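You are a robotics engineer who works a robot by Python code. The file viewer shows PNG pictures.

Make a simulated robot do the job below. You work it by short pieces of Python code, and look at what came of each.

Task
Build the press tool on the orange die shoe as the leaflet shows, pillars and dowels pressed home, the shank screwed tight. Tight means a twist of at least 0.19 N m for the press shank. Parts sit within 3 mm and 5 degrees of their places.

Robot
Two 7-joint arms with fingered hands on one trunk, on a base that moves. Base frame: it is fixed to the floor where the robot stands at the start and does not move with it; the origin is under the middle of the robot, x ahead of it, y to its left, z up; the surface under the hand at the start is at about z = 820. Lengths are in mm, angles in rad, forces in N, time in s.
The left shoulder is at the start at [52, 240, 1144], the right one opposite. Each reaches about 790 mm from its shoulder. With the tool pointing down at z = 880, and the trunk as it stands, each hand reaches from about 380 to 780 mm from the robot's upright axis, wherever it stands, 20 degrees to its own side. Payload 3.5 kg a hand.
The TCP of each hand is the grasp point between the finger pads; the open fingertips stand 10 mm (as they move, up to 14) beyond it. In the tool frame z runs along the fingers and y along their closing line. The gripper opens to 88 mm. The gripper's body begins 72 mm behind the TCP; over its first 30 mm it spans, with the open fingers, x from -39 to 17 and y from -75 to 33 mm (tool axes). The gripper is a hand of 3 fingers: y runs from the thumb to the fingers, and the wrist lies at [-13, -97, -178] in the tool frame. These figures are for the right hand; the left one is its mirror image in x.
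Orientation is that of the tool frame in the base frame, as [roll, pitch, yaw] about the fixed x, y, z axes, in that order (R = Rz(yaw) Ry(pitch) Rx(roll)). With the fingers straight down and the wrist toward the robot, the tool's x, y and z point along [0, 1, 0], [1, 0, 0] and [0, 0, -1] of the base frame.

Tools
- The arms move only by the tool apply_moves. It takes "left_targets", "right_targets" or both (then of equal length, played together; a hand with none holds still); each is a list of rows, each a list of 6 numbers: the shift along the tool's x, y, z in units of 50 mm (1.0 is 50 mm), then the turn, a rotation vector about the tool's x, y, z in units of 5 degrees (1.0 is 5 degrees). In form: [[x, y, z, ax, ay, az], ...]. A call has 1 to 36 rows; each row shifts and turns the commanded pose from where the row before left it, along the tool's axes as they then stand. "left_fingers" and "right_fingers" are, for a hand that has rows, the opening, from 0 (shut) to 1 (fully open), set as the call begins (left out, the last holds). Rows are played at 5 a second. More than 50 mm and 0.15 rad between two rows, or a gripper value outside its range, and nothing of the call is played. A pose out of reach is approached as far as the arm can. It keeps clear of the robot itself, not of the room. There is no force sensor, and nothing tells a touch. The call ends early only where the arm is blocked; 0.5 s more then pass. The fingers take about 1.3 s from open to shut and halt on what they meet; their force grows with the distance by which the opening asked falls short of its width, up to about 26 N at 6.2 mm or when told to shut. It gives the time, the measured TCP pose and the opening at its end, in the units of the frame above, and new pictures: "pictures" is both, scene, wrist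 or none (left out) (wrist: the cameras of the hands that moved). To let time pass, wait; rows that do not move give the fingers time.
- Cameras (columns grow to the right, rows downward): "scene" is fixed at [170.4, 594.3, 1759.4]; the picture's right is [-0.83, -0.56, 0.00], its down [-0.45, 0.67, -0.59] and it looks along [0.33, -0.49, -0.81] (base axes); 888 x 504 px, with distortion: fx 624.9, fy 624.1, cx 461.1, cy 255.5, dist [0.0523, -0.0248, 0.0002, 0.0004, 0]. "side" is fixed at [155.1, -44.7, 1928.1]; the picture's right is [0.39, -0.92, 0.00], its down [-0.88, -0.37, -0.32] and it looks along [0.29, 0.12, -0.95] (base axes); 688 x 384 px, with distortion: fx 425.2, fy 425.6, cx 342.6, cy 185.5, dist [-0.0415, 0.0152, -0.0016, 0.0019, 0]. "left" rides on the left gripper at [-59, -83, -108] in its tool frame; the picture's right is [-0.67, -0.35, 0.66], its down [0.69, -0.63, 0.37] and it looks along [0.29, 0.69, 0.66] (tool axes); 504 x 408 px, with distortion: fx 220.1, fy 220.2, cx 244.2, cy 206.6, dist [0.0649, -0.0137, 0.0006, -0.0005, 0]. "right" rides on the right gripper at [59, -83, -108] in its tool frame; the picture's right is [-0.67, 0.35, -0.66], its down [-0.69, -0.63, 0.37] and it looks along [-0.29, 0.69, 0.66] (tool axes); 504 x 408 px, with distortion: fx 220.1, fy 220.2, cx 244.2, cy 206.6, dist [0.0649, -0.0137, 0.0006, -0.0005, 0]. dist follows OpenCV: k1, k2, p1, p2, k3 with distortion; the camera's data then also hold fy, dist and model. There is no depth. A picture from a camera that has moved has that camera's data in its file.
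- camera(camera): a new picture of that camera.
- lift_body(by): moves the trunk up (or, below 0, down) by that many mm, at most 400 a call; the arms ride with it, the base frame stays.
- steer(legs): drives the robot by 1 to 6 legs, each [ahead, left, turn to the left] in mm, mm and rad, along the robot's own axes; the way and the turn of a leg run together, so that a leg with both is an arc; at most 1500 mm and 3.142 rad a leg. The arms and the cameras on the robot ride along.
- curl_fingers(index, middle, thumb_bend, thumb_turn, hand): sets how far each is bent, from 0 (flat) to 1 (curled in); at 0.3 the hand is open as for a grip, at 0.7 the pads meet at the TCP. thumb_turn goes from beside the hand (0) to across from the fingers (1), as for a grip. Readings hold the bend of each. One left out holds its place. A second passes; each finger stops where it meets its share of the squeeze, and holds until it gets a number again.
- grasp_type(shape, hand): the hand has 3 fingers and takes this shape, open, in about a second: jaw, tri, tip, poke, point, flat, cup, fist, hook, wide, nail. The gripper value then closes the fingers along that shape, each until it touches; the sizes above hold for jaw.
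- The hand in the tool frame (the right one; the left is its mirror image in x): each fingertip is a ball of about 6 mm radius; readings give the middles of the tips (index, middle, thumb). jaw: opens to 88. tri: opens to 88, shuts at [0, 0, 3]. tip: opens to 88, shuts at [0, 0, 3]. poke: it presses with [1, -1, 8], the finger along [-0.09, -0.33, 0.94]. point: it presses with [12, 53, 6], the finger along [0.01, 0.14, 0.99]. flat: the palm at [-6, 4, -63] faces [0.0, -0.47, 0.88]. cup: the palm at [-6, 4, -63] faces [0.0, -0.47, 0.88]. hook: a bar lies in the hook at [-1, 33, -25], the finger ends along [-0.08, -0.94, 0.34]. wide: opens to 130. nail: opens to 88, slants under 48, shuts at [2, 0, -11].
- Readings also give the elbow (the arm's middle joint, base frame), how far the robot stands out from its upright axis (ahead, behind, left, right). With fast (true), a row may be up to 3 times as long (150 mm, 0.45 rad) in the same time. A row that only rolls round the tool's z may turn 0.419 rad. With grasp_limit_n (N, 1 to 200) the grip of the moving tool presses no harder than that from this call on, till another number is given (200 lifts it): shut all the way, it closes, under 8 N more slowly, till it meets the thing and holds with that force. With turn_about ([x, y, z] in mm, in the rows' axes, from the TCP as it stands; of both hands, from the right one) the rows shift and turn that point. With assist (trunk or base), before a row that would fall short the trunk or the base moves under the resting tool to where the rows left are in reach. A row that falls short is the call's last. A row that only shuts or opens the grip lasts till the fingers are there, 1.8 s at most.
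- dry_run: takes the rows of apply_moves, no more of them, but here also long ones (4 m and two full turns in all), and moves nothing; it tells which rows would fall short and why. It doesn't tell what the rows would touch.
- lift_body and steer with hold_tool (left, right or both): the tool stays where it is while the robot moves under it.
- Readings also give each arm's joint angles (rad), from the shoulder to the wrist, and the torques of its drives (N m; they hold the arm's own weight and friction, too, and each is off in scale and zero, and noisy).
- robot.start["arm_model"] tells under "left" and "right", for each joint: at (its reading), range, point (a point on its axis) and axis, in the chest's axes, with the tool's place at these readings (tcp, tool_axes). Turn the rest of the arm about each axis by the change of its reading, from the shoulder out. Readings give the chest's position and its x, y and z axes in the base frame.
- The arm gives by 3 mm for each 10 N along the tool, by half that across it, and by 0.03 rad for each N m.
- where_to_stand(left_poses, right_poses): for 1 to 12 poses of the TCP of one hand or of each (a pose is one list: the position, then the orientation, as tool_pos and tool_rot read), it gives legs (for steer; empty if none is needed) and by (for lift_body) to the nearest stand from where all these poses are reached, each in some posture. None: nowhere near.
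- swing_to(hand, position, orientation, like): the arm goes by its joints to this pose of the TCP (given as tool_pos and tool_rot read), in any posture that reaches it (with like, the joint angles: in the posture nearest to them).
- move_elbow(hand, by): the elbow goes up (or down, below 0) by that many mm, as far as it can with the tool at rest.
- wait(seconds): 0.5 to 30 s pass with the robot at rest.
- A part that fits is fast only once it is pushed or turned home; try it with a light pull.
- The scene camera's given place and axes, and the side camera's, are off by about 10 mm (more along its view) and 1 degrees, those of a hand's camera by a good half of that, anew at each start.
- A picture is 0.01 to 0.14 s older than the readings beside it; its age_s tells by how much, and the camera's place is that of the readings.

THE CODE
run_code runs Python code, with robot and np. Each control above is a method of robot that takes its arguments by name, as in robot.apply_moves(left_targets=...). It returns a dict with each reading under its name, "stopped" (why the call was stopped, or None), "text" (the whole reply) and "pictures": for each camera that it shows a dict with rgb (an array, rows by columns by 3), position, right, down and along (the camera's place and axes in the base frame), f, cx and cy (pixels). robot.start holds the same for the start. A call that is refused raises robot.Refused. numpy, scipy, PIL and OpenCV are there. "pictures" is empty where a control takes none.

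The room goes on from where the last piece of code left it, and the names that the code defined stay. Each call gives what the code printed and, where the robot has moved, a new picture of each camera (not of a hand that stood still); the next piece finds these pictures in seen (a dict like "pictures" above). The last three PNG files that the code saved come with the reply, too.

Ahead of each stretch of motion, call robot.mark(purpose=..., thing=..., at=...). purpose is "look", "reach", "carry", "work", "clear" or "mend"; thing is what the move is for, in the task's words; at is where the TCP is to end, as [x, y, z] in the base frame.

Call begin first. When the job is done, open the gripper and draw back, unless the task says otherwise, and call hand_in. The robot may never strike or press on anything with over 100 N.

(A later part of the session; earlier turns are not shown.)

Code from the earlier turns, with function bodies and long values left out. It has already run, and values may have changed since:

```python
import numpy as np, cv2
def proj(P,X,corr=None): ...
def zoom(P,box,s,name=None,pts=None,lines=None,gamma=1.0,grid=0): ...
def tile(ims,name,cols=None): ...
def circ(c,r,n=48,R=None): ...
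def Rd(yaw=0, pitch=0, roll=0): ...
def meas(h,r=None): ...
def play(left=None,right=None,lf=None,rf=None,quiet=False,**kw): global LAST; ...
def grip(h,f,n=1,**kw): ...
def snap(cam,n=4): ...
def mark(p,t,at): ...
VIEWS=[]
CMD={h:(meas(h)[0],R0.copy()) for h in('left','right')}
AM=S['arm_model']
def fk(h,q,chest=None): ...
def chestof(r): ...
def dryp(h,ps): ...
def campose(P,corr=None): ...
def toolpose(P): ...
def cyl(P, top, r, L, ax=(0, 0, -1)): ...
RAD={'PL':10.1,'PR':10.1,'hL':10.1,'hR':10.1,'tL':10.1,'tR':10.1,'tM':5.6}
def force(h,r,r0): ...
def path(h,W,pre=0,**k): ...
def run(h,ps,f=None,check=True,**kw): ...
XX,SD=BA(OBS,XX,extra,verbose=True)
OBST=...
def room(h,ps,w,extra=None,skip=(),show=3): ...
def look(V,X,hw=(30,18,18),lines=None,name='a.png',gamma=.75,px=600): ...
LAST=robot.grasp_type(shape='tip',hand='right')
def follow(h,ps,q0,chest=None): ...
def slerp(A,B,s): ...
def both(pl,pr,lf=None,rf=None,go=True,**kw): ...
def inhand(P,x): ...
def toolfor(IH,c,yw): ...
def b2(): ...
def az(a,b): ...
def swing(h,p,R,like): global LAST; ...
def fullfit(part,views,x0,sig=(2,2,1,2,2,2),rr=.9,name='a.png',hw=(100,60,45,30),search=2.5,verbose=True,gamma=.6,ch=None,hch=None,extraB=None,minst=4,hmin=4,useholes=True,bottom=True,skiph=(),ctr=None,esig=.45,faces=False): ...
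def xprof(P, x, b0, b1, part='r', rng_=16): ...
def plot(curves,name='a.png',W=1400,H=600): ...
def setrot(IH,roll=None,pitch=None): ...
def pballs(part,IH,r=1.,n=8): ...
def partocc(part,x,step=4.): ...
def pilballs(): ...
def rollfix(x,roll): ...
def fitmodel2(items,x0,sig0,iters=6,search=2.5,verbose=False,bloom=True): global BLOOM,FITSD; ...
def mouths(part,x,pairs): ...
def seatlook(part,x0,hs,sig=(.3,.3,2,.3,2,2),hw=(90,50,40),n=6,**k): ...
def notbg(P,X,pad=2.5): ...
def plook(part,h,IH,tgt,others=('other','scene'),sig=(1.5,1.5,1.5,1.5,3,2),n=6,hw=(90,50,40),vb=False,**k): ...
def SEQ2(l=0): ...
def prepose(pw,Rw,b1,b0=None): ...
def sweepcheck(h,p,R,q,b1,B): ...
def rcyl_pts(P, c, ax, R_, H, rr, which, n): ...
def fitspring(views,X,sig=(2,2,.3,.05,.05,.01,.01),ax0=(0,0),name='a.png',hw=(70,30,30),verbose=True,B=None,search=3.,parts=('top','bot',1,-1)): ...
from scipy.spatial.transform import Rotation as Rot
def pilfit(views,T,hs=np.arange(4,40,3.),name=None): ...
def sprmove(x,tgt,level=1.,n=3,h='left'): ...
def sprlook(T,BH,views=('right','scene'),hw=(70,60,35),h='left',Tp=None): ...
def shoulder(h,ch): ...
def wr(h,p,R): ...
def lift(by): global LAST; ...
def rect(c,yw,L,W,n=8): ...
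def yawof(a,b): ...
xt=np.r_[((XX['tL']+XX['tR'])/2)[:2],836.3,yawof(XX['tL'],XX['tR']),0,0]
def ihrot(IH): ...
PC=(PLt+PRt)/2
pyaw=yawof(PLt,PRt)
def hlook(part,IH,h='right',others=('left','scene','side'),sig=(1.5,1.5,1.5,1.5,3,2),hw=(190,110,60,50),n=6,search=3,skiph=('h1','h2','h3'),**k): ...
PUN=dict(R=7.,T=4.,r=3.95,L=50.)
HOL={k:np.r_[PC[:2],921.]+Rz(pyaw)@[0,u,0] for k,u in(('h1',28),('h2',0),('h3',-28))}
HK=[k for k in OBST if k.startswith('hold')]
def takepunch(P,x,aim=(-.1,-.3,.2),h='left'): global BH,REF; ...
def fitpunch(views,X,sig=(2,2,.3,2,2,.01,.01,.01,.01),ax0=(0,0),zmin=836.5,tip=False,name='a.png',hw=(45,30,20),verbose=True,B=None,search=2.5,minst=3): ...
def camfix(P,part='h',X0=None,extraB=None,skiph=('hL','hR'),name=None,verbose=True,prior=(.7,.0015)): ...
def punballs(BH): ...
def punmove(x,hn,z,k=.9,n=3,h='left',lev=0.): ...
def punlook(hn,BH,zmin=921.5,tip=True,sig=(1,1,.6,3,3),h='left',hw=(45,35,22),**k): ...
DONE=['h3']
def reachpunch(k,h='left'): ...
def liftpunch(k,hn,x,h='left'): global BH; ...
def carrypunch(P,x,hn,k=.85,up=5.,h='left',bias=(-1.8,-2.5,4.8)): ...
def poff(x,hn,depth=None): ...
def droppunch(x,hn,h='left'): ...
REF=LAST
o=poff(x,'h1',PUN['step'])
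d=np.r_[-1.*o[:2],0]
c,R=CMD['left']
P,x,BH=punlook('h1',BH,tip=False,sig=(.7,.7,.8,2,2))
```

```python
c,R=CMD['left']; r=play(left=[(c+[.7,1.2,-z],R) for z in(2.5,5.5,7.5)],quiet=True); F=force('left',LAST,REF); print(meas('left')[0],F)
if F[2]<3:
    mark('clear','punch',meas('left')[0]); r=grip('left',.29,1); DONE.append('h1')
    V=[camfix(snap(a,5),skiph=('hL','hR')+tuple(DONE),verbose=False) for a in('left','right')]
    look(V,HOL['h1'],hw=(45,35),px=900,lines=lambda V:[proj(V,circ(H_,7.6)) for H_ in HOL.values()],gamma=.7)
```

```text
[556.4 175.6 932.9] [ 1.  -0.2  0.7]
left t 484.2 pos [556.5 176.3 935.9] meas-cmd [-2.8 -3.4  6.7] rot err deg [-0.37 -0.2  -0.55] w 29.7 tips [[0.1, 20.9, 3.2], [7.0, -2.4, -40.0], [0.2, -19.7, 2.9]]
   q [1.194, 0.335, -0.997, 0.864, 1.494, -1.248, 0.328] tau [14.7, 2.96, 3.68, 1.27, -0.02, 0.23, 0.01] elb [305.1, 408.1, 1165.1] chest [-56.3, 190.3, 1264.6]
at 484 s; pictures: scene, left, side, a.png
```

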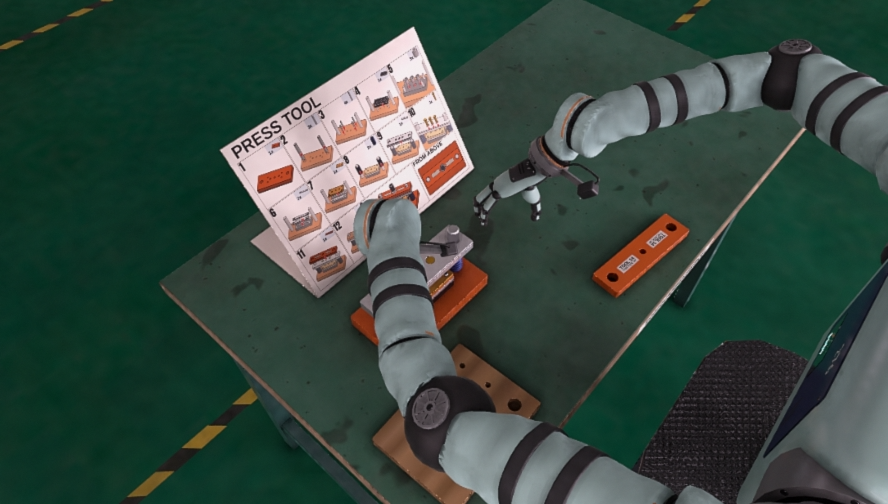

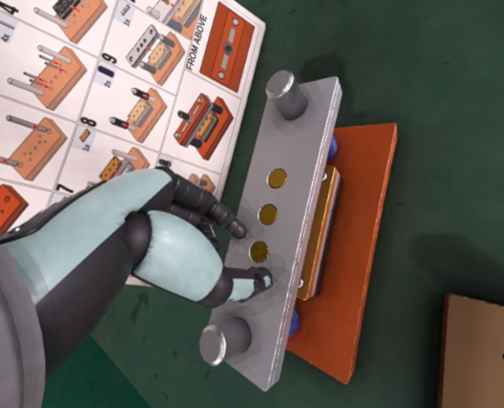

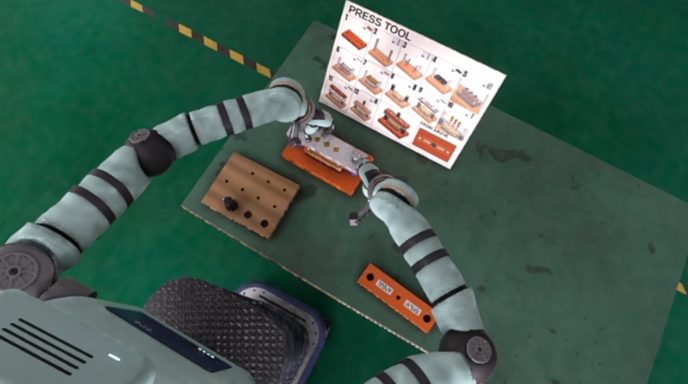

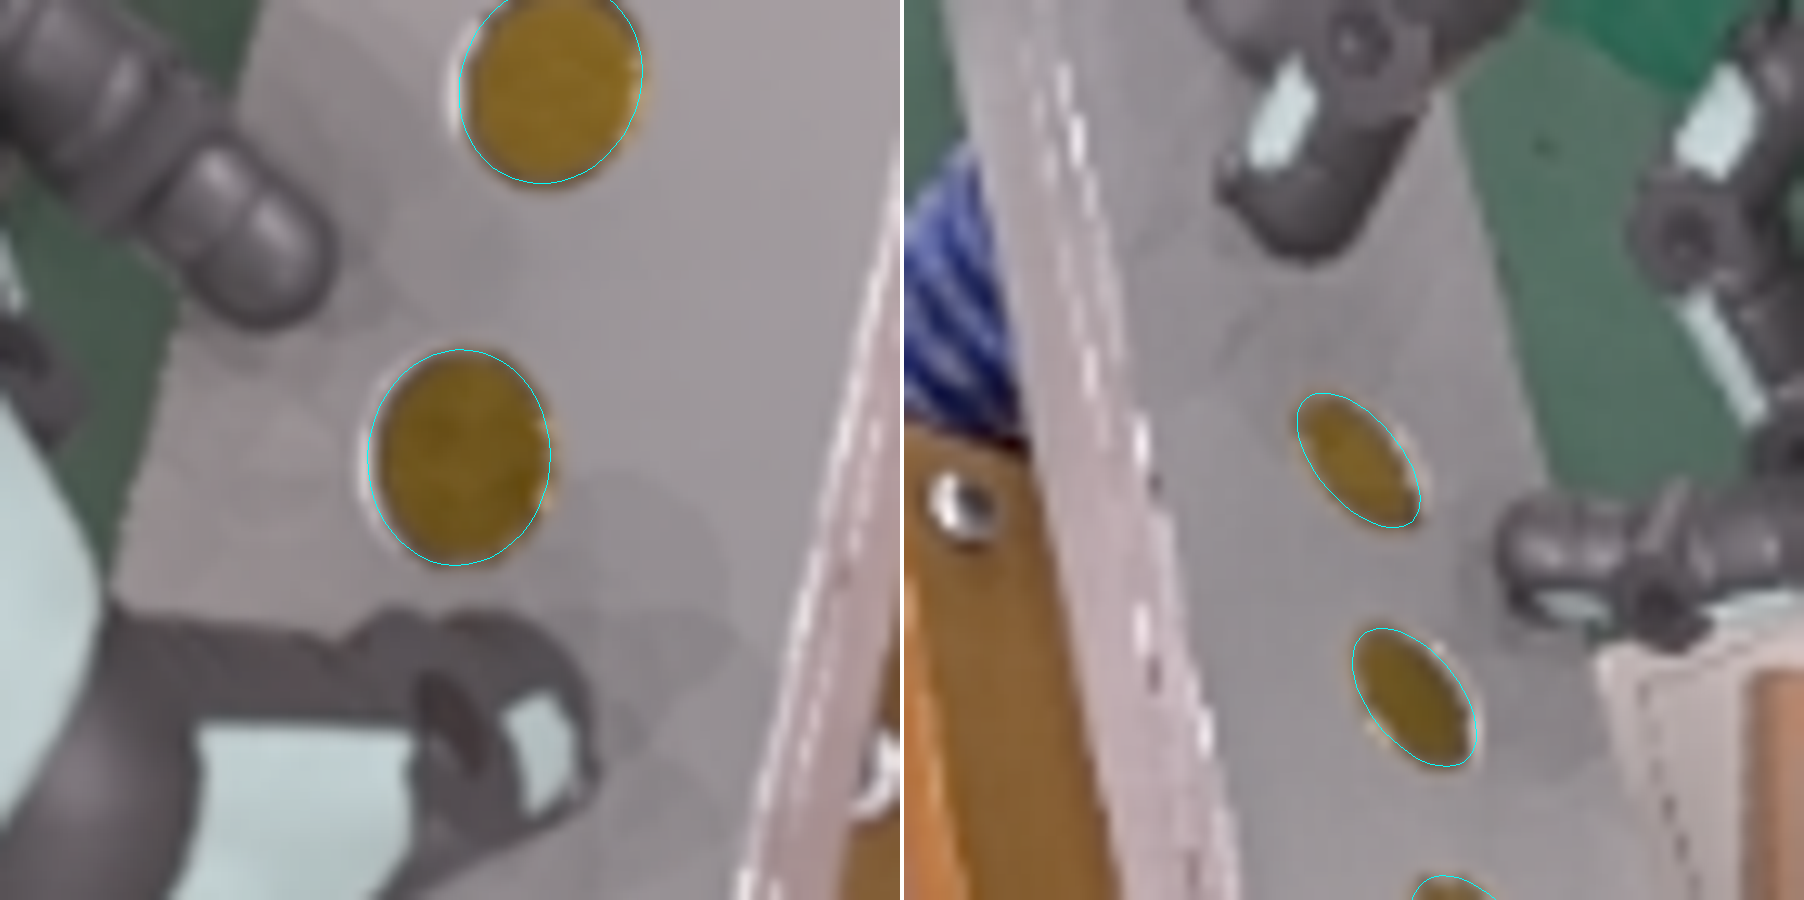

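```python
SH=np.r_[XX['sh'][:2],885.7]; cand=[]
for P_ in VIEWS:
    if P_['name'] in('left','right') and 'f32' in P_:
        o,Rc=campose(P_); d=SH-[0,0,25]-o; u=proj(P_,SH-[0,0,25]); cs_=d@Rc[:,2]/np.linalg.norm(d)
        if 40<u[0]<465 and 40<u[1]<370 and cs_>.55: el=np.arctan2(-d[2],np.hypot(*d[:2])); cand.append((np.linalg.norm(d)*cs_/np.cos(el),P_['id'],round(np.degrees(el)),P_))
cand.sort(key=lambda a:a[0]); seen_=set(); ims=[]; SV=[]
for s,i,el,P_ in cand:
    key=tuple((campose(P_)[0]/50).round())
    if key in seen_: continue
    seen_.add(key); print(round(s),i,el,P_['name'],P_['read']['t']); u=proj(P_,SH-[0,0,25]).round(); w=max(25,int(np.linalg.norm(proj(P_,SH)-proj(P_,SH-[0,0,50]))*.5+220*28/np.linalg.norm(SH-campose(P_)[0]))); SV.append(P_)
    ims.append(zoom(P_,(u[0]-w,u[1]-w,u[0]+w,u[1]+w),300/w,gamma=.45,lines=cyl(P_,SH,11,50)).resize((600,600)))
    if len(ims)==6: break
tile(ims,'a.png',3)
```

```text
295 134 66 left 92.0
299 212 67 left 170.7
351 32 61 left 23.0
354 33 61 left 24.6
577 459 58 right 391.1
1272 2 75 left 0.0
at 484 s; pictures: a.png
```

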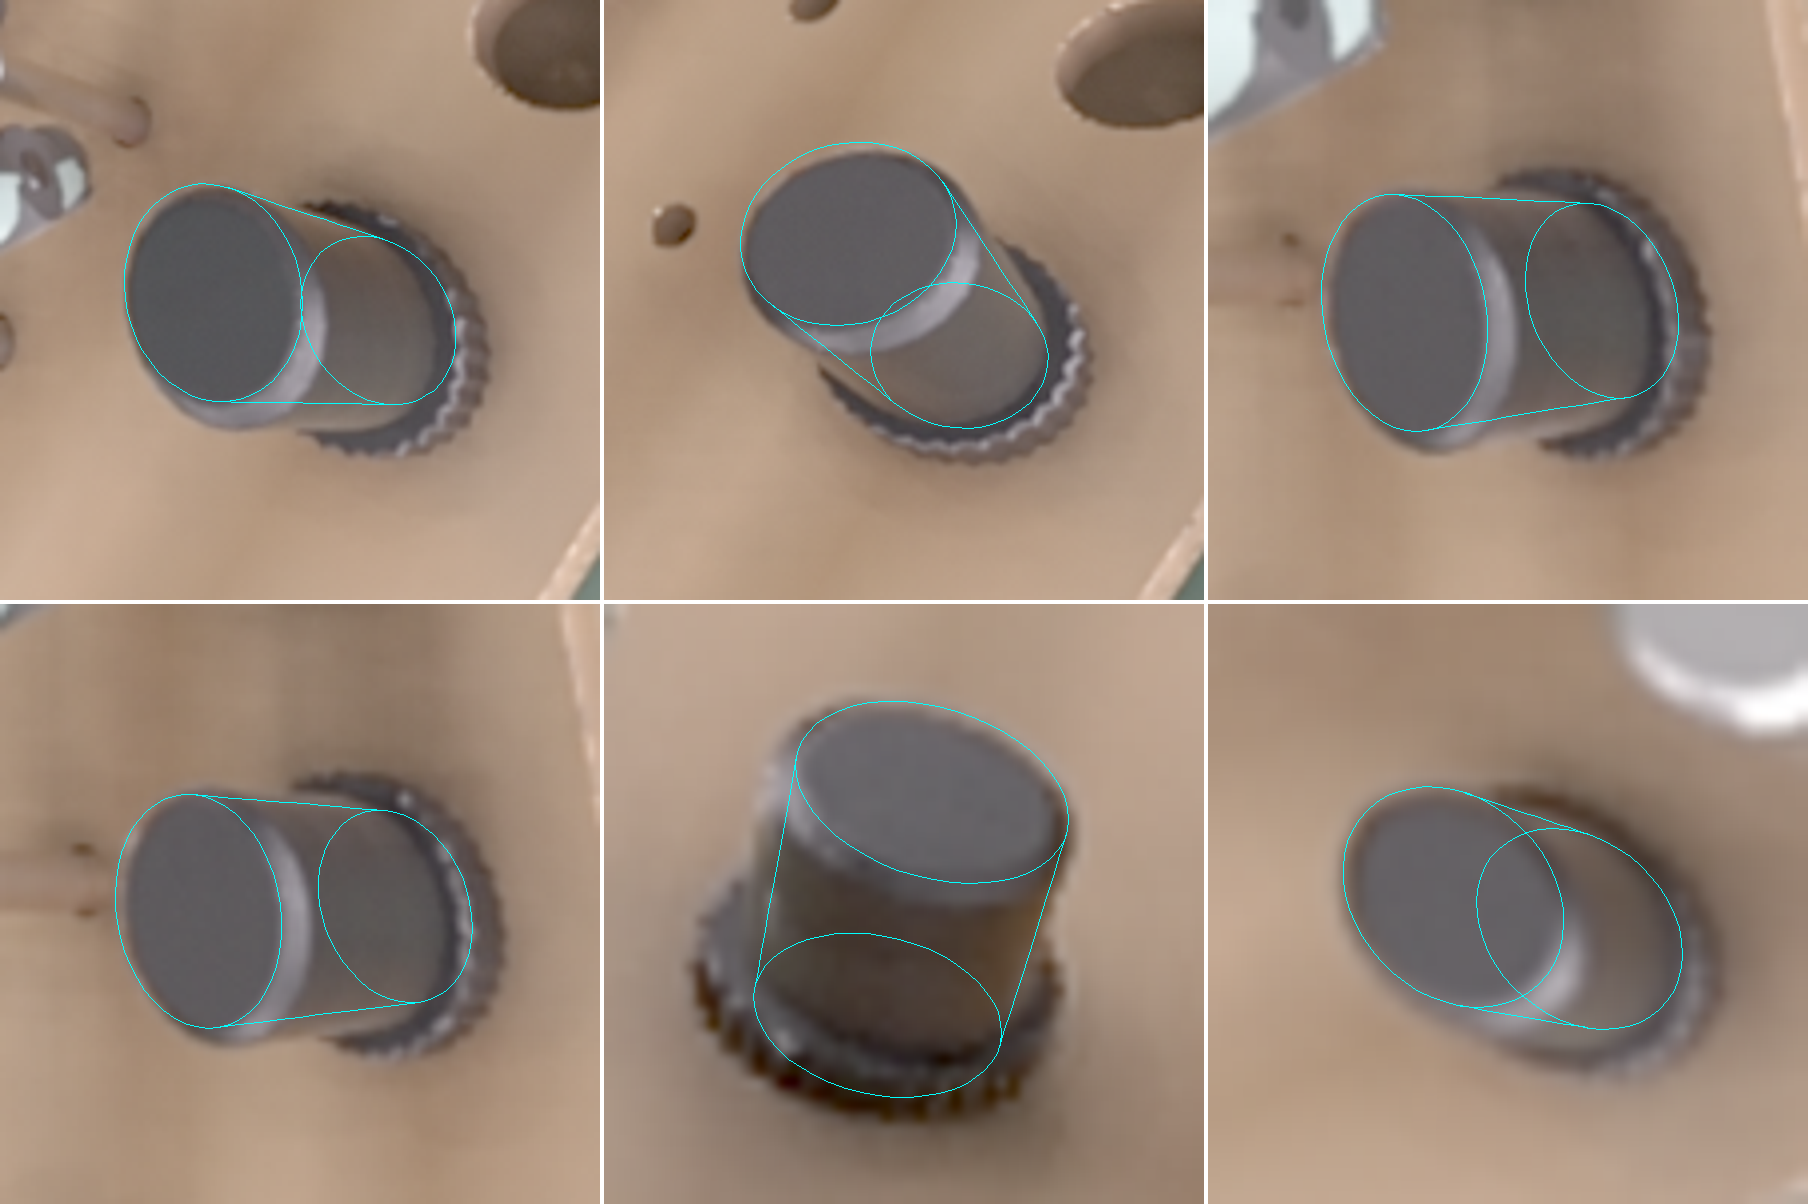

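```python
OBST['sh']=(*SH[:2],886,13)
S=snap('scene',6); D=snap('side',6); xt=fullfit('t',[S,D],xt,sig=(3,3,.3,2,.1,.1),hw=(60,50),name=None)
mark('reach','top plate',np.r_[xt[:2],829.5])
c,R=CMD['left']; pl=path('left',[(c+[-8,4,45],R,25),(np.array([430,262,985.]),Rd(-45),60),(SH+[0,2,48],Rd(-45))],v=38); room('left',pl[1:],30)
c,R=CMD['right']; Rn=Rd(xt[3]); tg=xt[:3]-Rn@[-1,0,14]+[2,-3,2]
pr=path('right',[(tg+[22,22,62],slerp(R,Rn,.85),50),(tg,Rn)],v=38); room('right',pr,70)
Qs=follow('right',pr,np.array(LAST['right_joint angles']),chestof(LAST)); rg=np.array(AM['right']['range']); print(Qs[-1].round(2),np.minimum(Qs-rg[:,0],rg[:,1]-Qs).min(0).round(2),fk('right',Qs[-1],chestof(LAST))[2][3].round())
r=both(pl,pr,go=False)
```

```text
t fit [ 273.67 -160.29  836.1   -14.11   -0.07    0.  ] [('sc', 138), ('si', 71)]
room [('hold6', 5.0), ('hold7', 5.0), ('hold8', 5.0)]
room [('pilR', 41.2), ('hold0', 50.8), ('hold1', 56.8)]
[ 0.33  1.29 -1.05  2.14  0.47 -1.16  1.85] [1.49 1.23 1.4  0.28 1.48 1.69 1.16] [   8. -337. 1167.]
DRY 11 every row is in reach
at 484 s; pictures: scene, side
```

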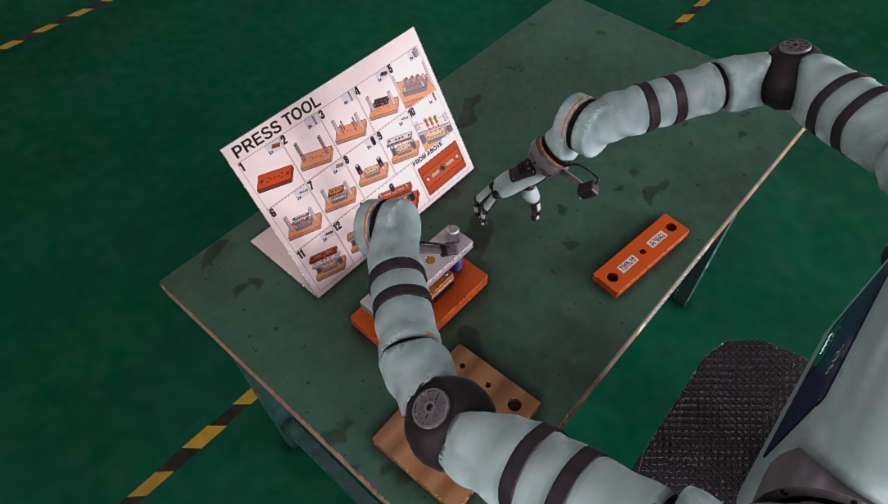

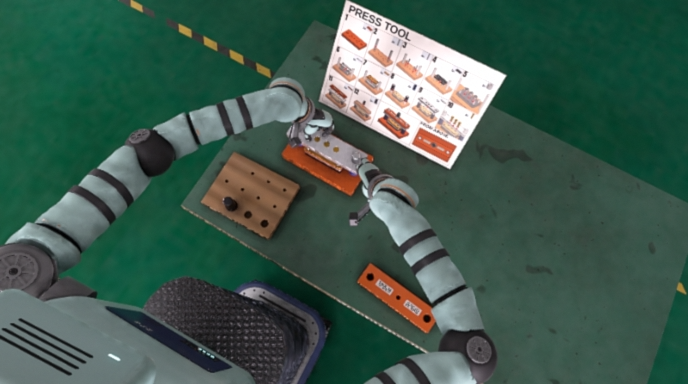

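```python
room('left',pl,30,skip=HK)
Qs=follow('left',pl,np.array(LAST['left_joint angles']),chestof(LAST)); rg=np.array(AM['left']['range']); mg=np.minimum(Qs-rg[:,0],rg[:,1]-Qs).min(0); print(Qs[-1].round(2),mg.round(2))
if mg.min()>.12:
    r=both(pl,pr)
    PRr=snap('right',6); S=snap('scene',6)
    x=fullfit('t',[PRr,S],xt,sig=(2,2,.3,1,.1,.1),hw=(190,60)); print(x-xt,inhand(PRr,x)[0]); xt1=x
```

```text
room [('pilL', 21.4), ('spL', 32.3), ('sh', 39.2)]
[ 0.5   1.14 -0.91  2.28  0.97 -1.08  0.87] [1.65 0.74 1.57 0.24 1.34 1.53 2.13]
left t 487.5 pos [327.3 325.  936.7] meas-cmd [-0.5 -2.   3. ] rot err deg [-0.27 -0.1  -0.31] w 23.5 tips [[0.1, 18.7, 3.6], [7.0, -2.4, -40.0], [-0.9, -18.7, 3.5]]
   q [0.518, 1.148, -0.927, 2.293, 0.97, -1.084, 0.888] tau [8.41, 5.4, 4.72, 2.28, -0.03, 0.33, 0.03] elb [158.0, 666.3, 1151.5] chest [-57.2, 190.8, 1262.6]
right t 487.5 pos [ 272.3 -157.4  851.9] meas-cmd [-3.6  4.9 -0.2] rot err deg [ 0.69  0.39 -0.02] w 70.3 tips [[5.2, 40.9, 2.4], [-9.5, 41.5, 4.0], [-0.3, -42.2, 1.8]]
   q [0.321, 1.286, -1.042, 2.157, 0.478, -1.159, 1.845] tau [6.21, 7.15, 4.5, 3.27, -0.31, -0.11, 0.04] elb [9.1, -337.4, 1165.4] chest [-57.2, 190.8, 1262.6]
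t fit [ 273.02 -160.91  836.52  -14.19   -0.21   -0.06] [('ri', 145), ('sc', 92)]
[-0.65346019 -0.61807456  0.41870055 -0.07910289 -0.14273156 -0.06071353] [-3.59092233  1.22696502 14.97408535]
at 488 s; pictures: scene, right, left, side, a.png
```

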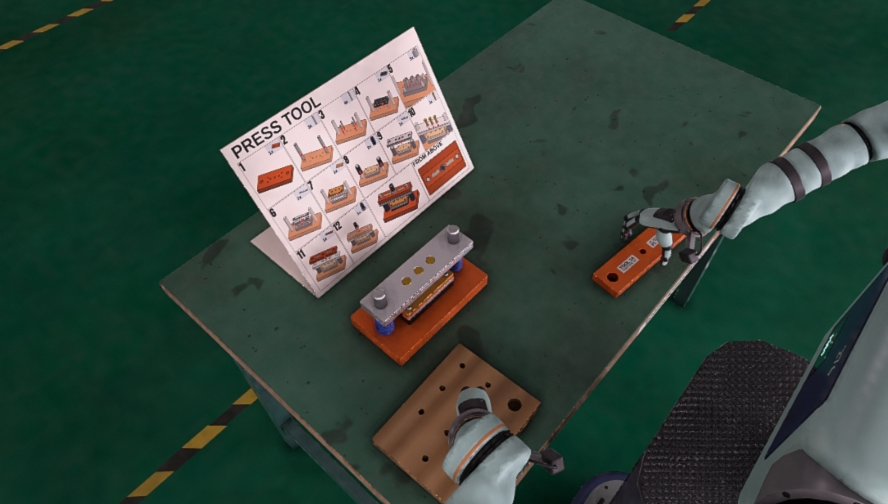

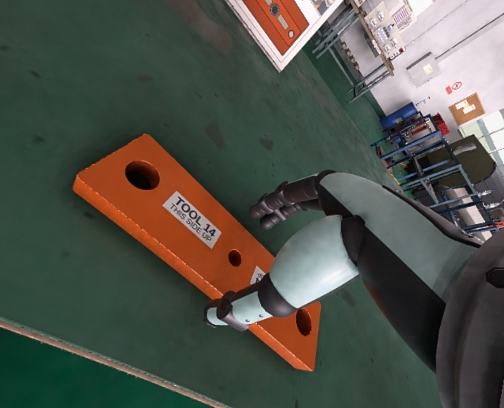

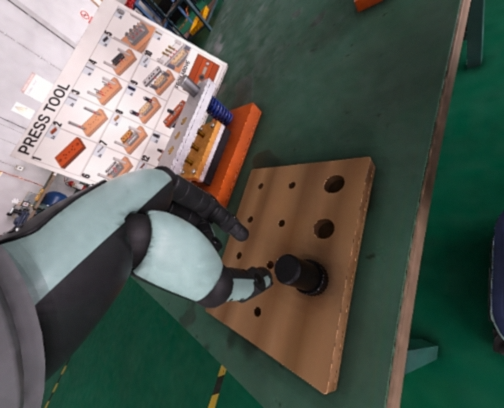

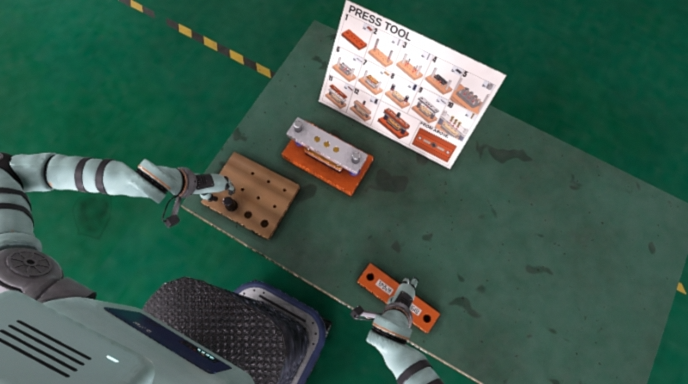

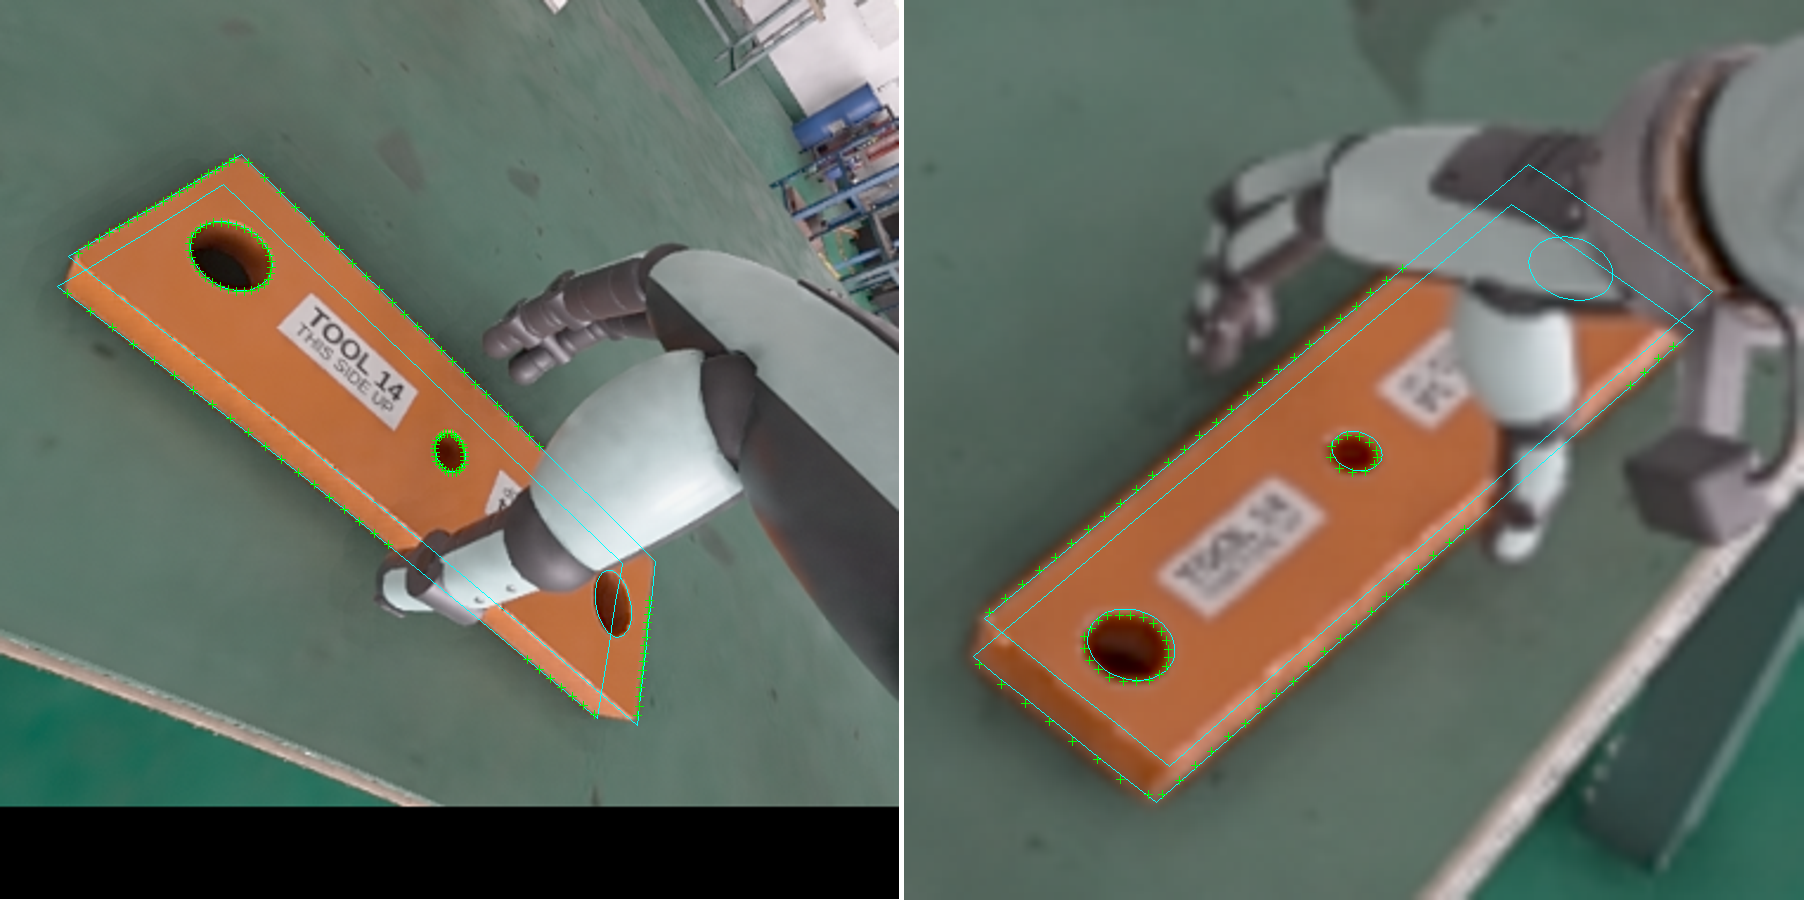

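```python
t,Q=toolpose(PRr); c,R=CMD['right']; pm,Qm=meas('right'); Rw=Rd(xt1[3]); Rn=Rw@Qm.T@R; tg=c+(xt1[:3]-Rw@[-.9,0,-6.6]-t)
ps=[(np.r_[(c+(tg-c)*min(1,s*2.2))[:2],c[2]+(tg[2]-c[2])*s],slerp(R,Rn,min(1,s*2))) for s in(.2,.5,.8,1)]
REF=LAST; r=play(right=ps); print(force('right',LAST,REF))
PRr=snap('right',5); x=fullfit('t',[PRr],xt1,sig=(2,2,.2,1,.1,.1),hw=(190,)); b_=inhand(PRr,x)[0]; print(b_); R00=LAST
Pl=snap('left',8); zoom(Pl,(150,50,270,200),8,name='b.png',gamma=.7)
```

```text
right t 488.6 pos [ 272.3 -159.7  830.4] meas-cmd [-4.1  5.3 -0.1] rot err deg [ 0.74  0.34 -0.43] w 70.2 tips [[5.2, 40.9, 2.4], [-9.6, 41.0, 3.1], [-0.3, -42.2, 1.8]]
   q [0.293, 1.239, -1.051, 2.096, 0.408, -1.14, 1.85] tau [4.96, 7.35, 4.19, 3.51, -0.26, -0.15, 0.1] elb [2.3, -331.6, 1148.3] chest [-57.1, 190.8, 1262.6]
[ 1.4  0.  -0.7]
t fit [ 273.08 -160.84  836.85  -14.21   -0.12   -0.12] [('ri', 153)]
[-0.64697879  0.76769754 -5.98908941]
at 489 s; pictures: scene, right, side, a.png, b.png
```

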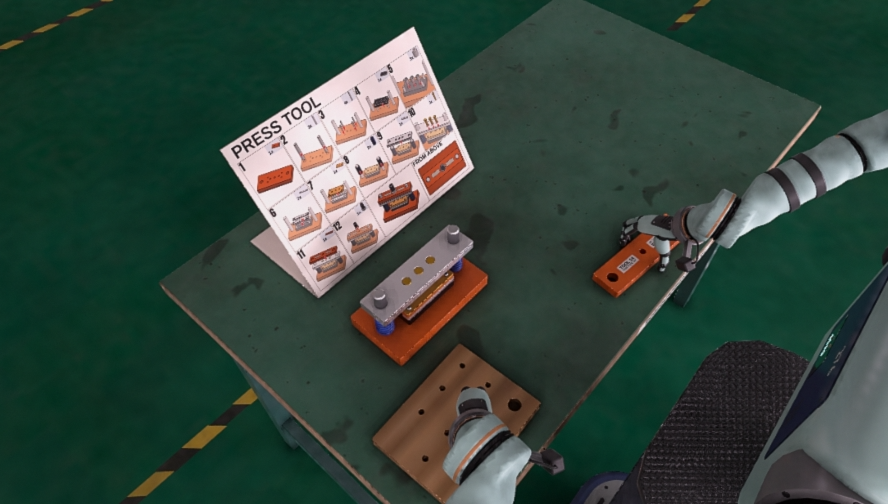

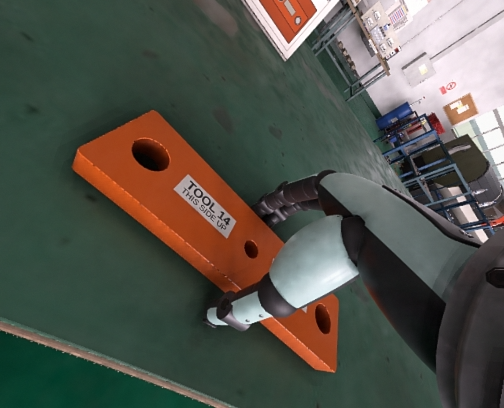

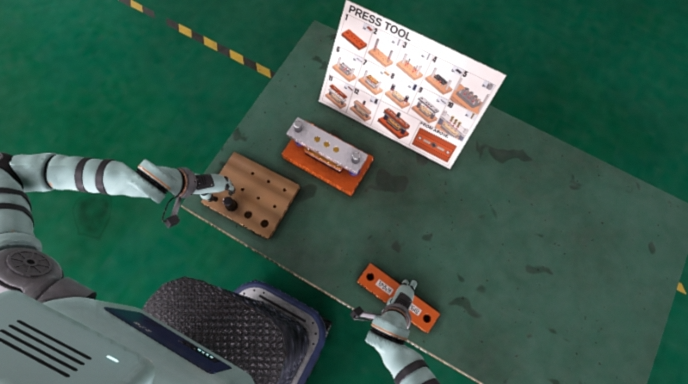

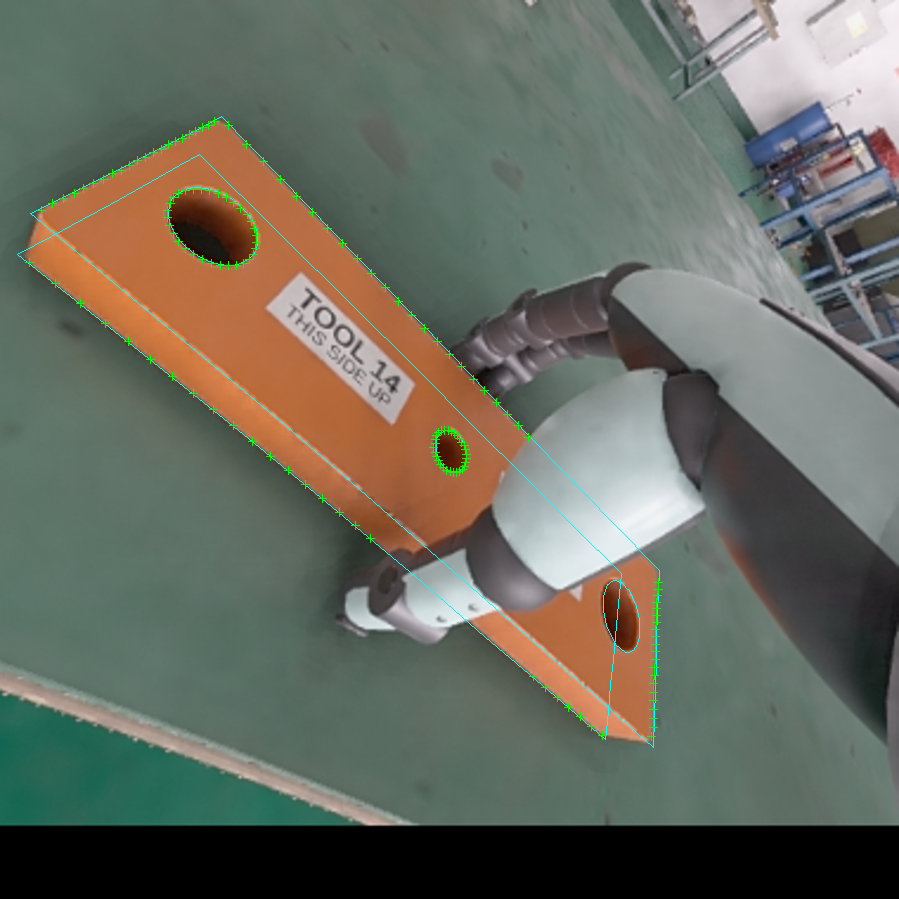

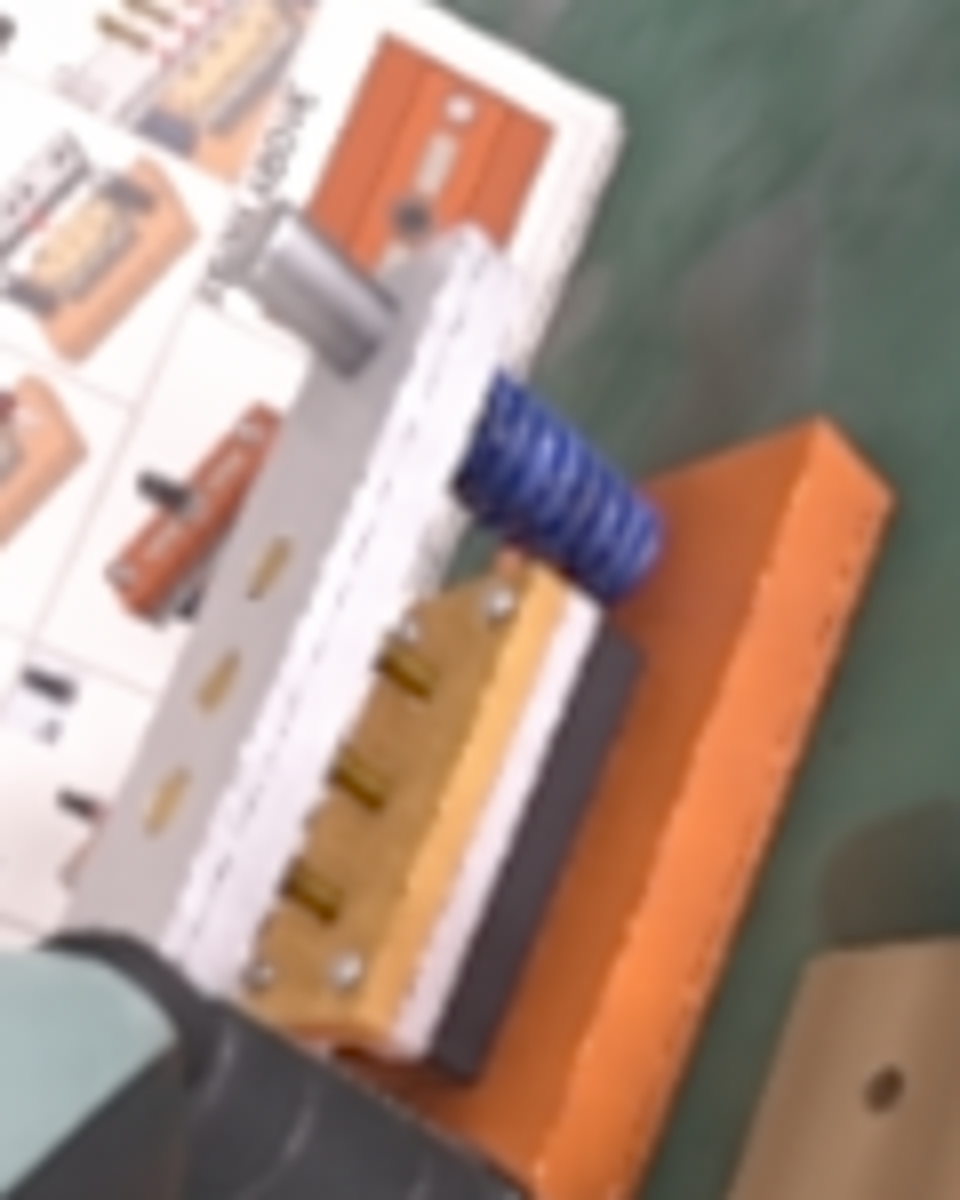

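```python
r=grip('right',0,6,grasp_limit_n=200)
if 42<LAST['right_gripper_width']<48.5:
    mark('carry','top plate',np.r_[PC[:2],960])
    for k in('tL','tR','tM'): RAD.pop(k,None)
    c,R=CMD['right']; r=play(right=[(c+[0,0,z],R) for z in(1.5,4,7,10,13)]); print('F',force('right',LAST,R00),LAST['right_bend'])
    PRr=snap('right',6); S=snap('scene',6); D=snap('side',6); t,Q=toolpose(PRr)
    if LAST['right_gripper_width']>40:
        x=fullfit('t',[PRr,S,D],np.r_[t+Q@b_+[0,0,-1],xt1[3:]],sig=(2,2,2,2,3,3),hw=(190,60,50),search=4); IH=inhand(PRr,x); print(IH[0].round(2),ihrot(IH),FITSD.round(2))
```

```text
right t 490.7 pos [ 272.2 -160.1  830.2] meas-cmd [-4.2  4.9 -0.3] rot err deg [ 0.77  0.46 -0.43] w 44.8 tips [[5.3, 31.9, 3.1], [-8.9, 32.4, 3.0], [0.0, -30.1, 2.3]]
   q [0.293, 1.239, -1.051, 2.096, 0.412, -1.14, 1.85] tau [5.45, 6.62, 4.05, 3.56, -0.25, -0.04, 0.04] elb [2.3, -331.6, 1148.3] chest [-57.0, 190.7, 1262.6]
right t 492.1 pos [ 272.8 -160.3  837.7] meas-cmd [-3.6  4.7 -5.8] rot err deg [ 0.77  0.46 -0.43] w 43.4 tips [[5.9, 32.4, 3.9], [-8.9, 32.4, 3.0], [0.0, -30.1, 2.3]]
   q [0.295, 1.257, -1.038, 2.126, 0.435, -1.159, 1.852] tau [10.28, 8.48, 8.4, 5.46, -1.37, -0.18, 0.13] elb [2.3, -334.7, 1157.4] chest [-56.5, 189.9, 1263.6]
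F [ -1.8  -0.2 -12.3] [0.46, 0.46, 0.55, 1.0]
t fit [ 273.53 -160.34  842.89  -14.19   -0.59   -0.57] [('ri', 155), ('sc', 87), ('si', 81)]
[-0.08  0.56 -4.91] [-0.58 -0.74  0.44] [0.06 0.04 0.06 0.05 0.06 0.15]
at 492 s; pictures: scene, right, side, a.png
```

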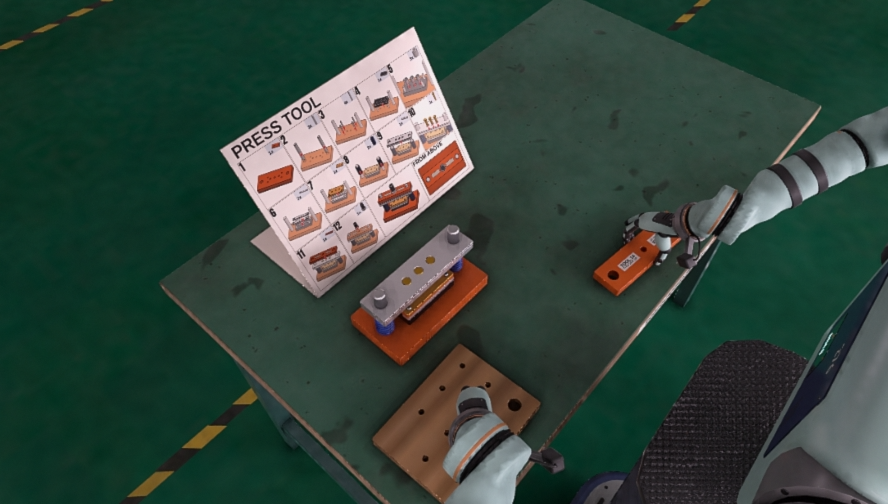

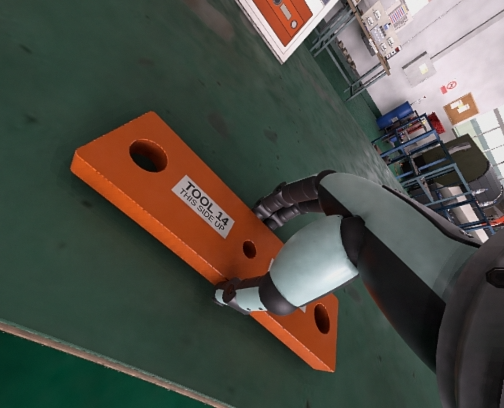

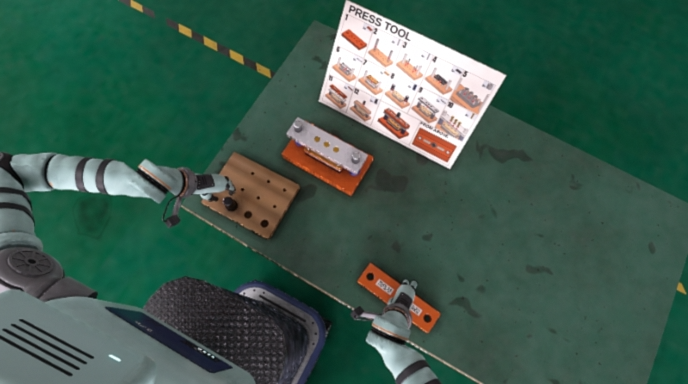

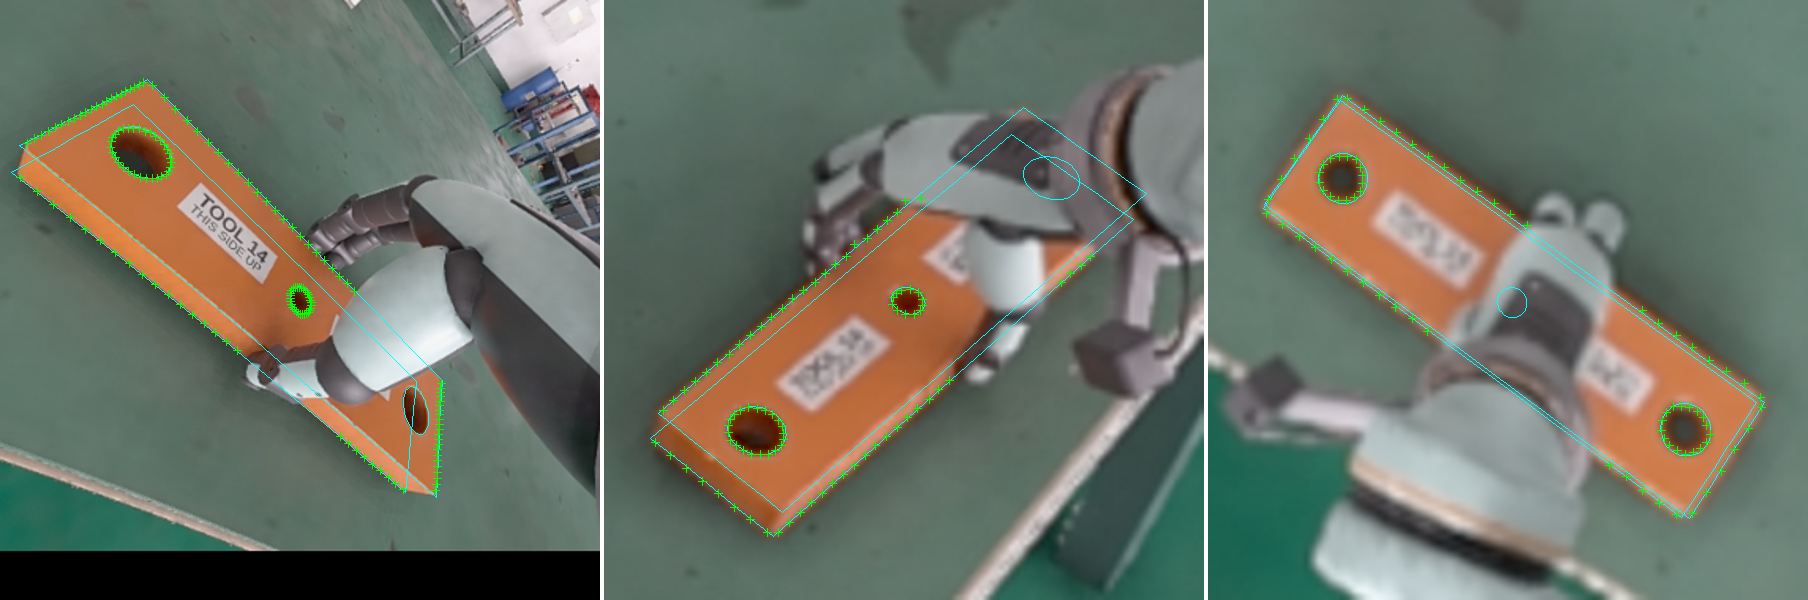

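```python
c,R=CMD['right']; pm,Qm=meas('right'); tp,Rp=toolfor(IH,PC+[0,0,16+14],pyaw); Rp=Rot.from_rotvec(np.radians([.8,.5,0])).as_matrix()@Rp
Rn=Rot.from_rotvec(np.radians([-.7,-.2,0])).as_matrix()@Rp; tg=tp-np.array([-.5,1.3,.3])
ps=path('right',[(c+[14,12,45],slerp(R,Rn,.15),35),(np.array([445,25,tg[2]+22]),slerp(R,Rn,.85),90),(tg+[-8,-9,10],Rn,14),(tg,Rn)],v=29,acc=6.5)
print(len(ps),dryp('right',ps)); rm=room('right',ps,52,extra=pballs('t',IH))
Qs=follow('right',ps,np.array(LAST['right_joint angles']),chestof(LAST)); rg=np.array(AM['right']['range']); mg=np.minimum(Qs-rg[:,0],rg[:,1]-Qs).min(0); print(Qs[-1].round(2),mg.round(2))
print(np.array([p for p,_ in ps]).round()[::2].T)
if rm>9 and mg.min()>.2:
    r=run('right',ps); REF=LAST
    V,x,IH=hlook('t',IH,others=('scene','side'),hw=(190,60,50),search=4,skiph=())
```

```text
21 every row is in reach
room [('pilR', 12.6), ('pilL', 12.8), ('hold0', 39.5)]
[ 1.23  0.23 -1.06  1.08  1.01 -1.5   1.58] [1.47 0.64 1.51 0.3  1.75 1.09 1.16]
[[ 278.  287.  311.  344.  378.  411.  445.  481.  517.  543.  552.]
 [-164. -156. -129.  -91.  -53.  -14.   25.   66.  107.  136.  146.]
 [ 848.  872.  903.  926.  949.  971.  986.  990.  986.  981.  973.]]
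right t 496.9 pos [553.2 151.6 973.1] meas-cmd [ 1.5  5.4 -0.2] rot err deg [ 0.74  0.36 -0.05] w 43.0 tips [[4.6, 31.8, 3.3], [-8.9, 32.4, 3.0], [0.0, -30.1, 2.3]]
   q [1.222, 0.248, -1.049, 1.115, 1.019, -1.518, 1.595] tau [21.95, 2.81, 8.69, 5.16, -1.38, 0.25, 0.2] elb [258.8, -67.7, 1166.1] chest [-52.5, 192.7, 1261.3]
x-target [ 2.01  3.31 27.43 -0.96  1.57  0.48] in hand [-0.57  0.57 -2.82] [ 0.12 -0.72 -0.48] F [0. 0. 0.]
mouths {'L': array([ 3.3 ,  3.54, 13.62]), 'R': array([0.45, 3.96, 9.26])}
at 497 s; pictures: scene, right, side, a.png
```

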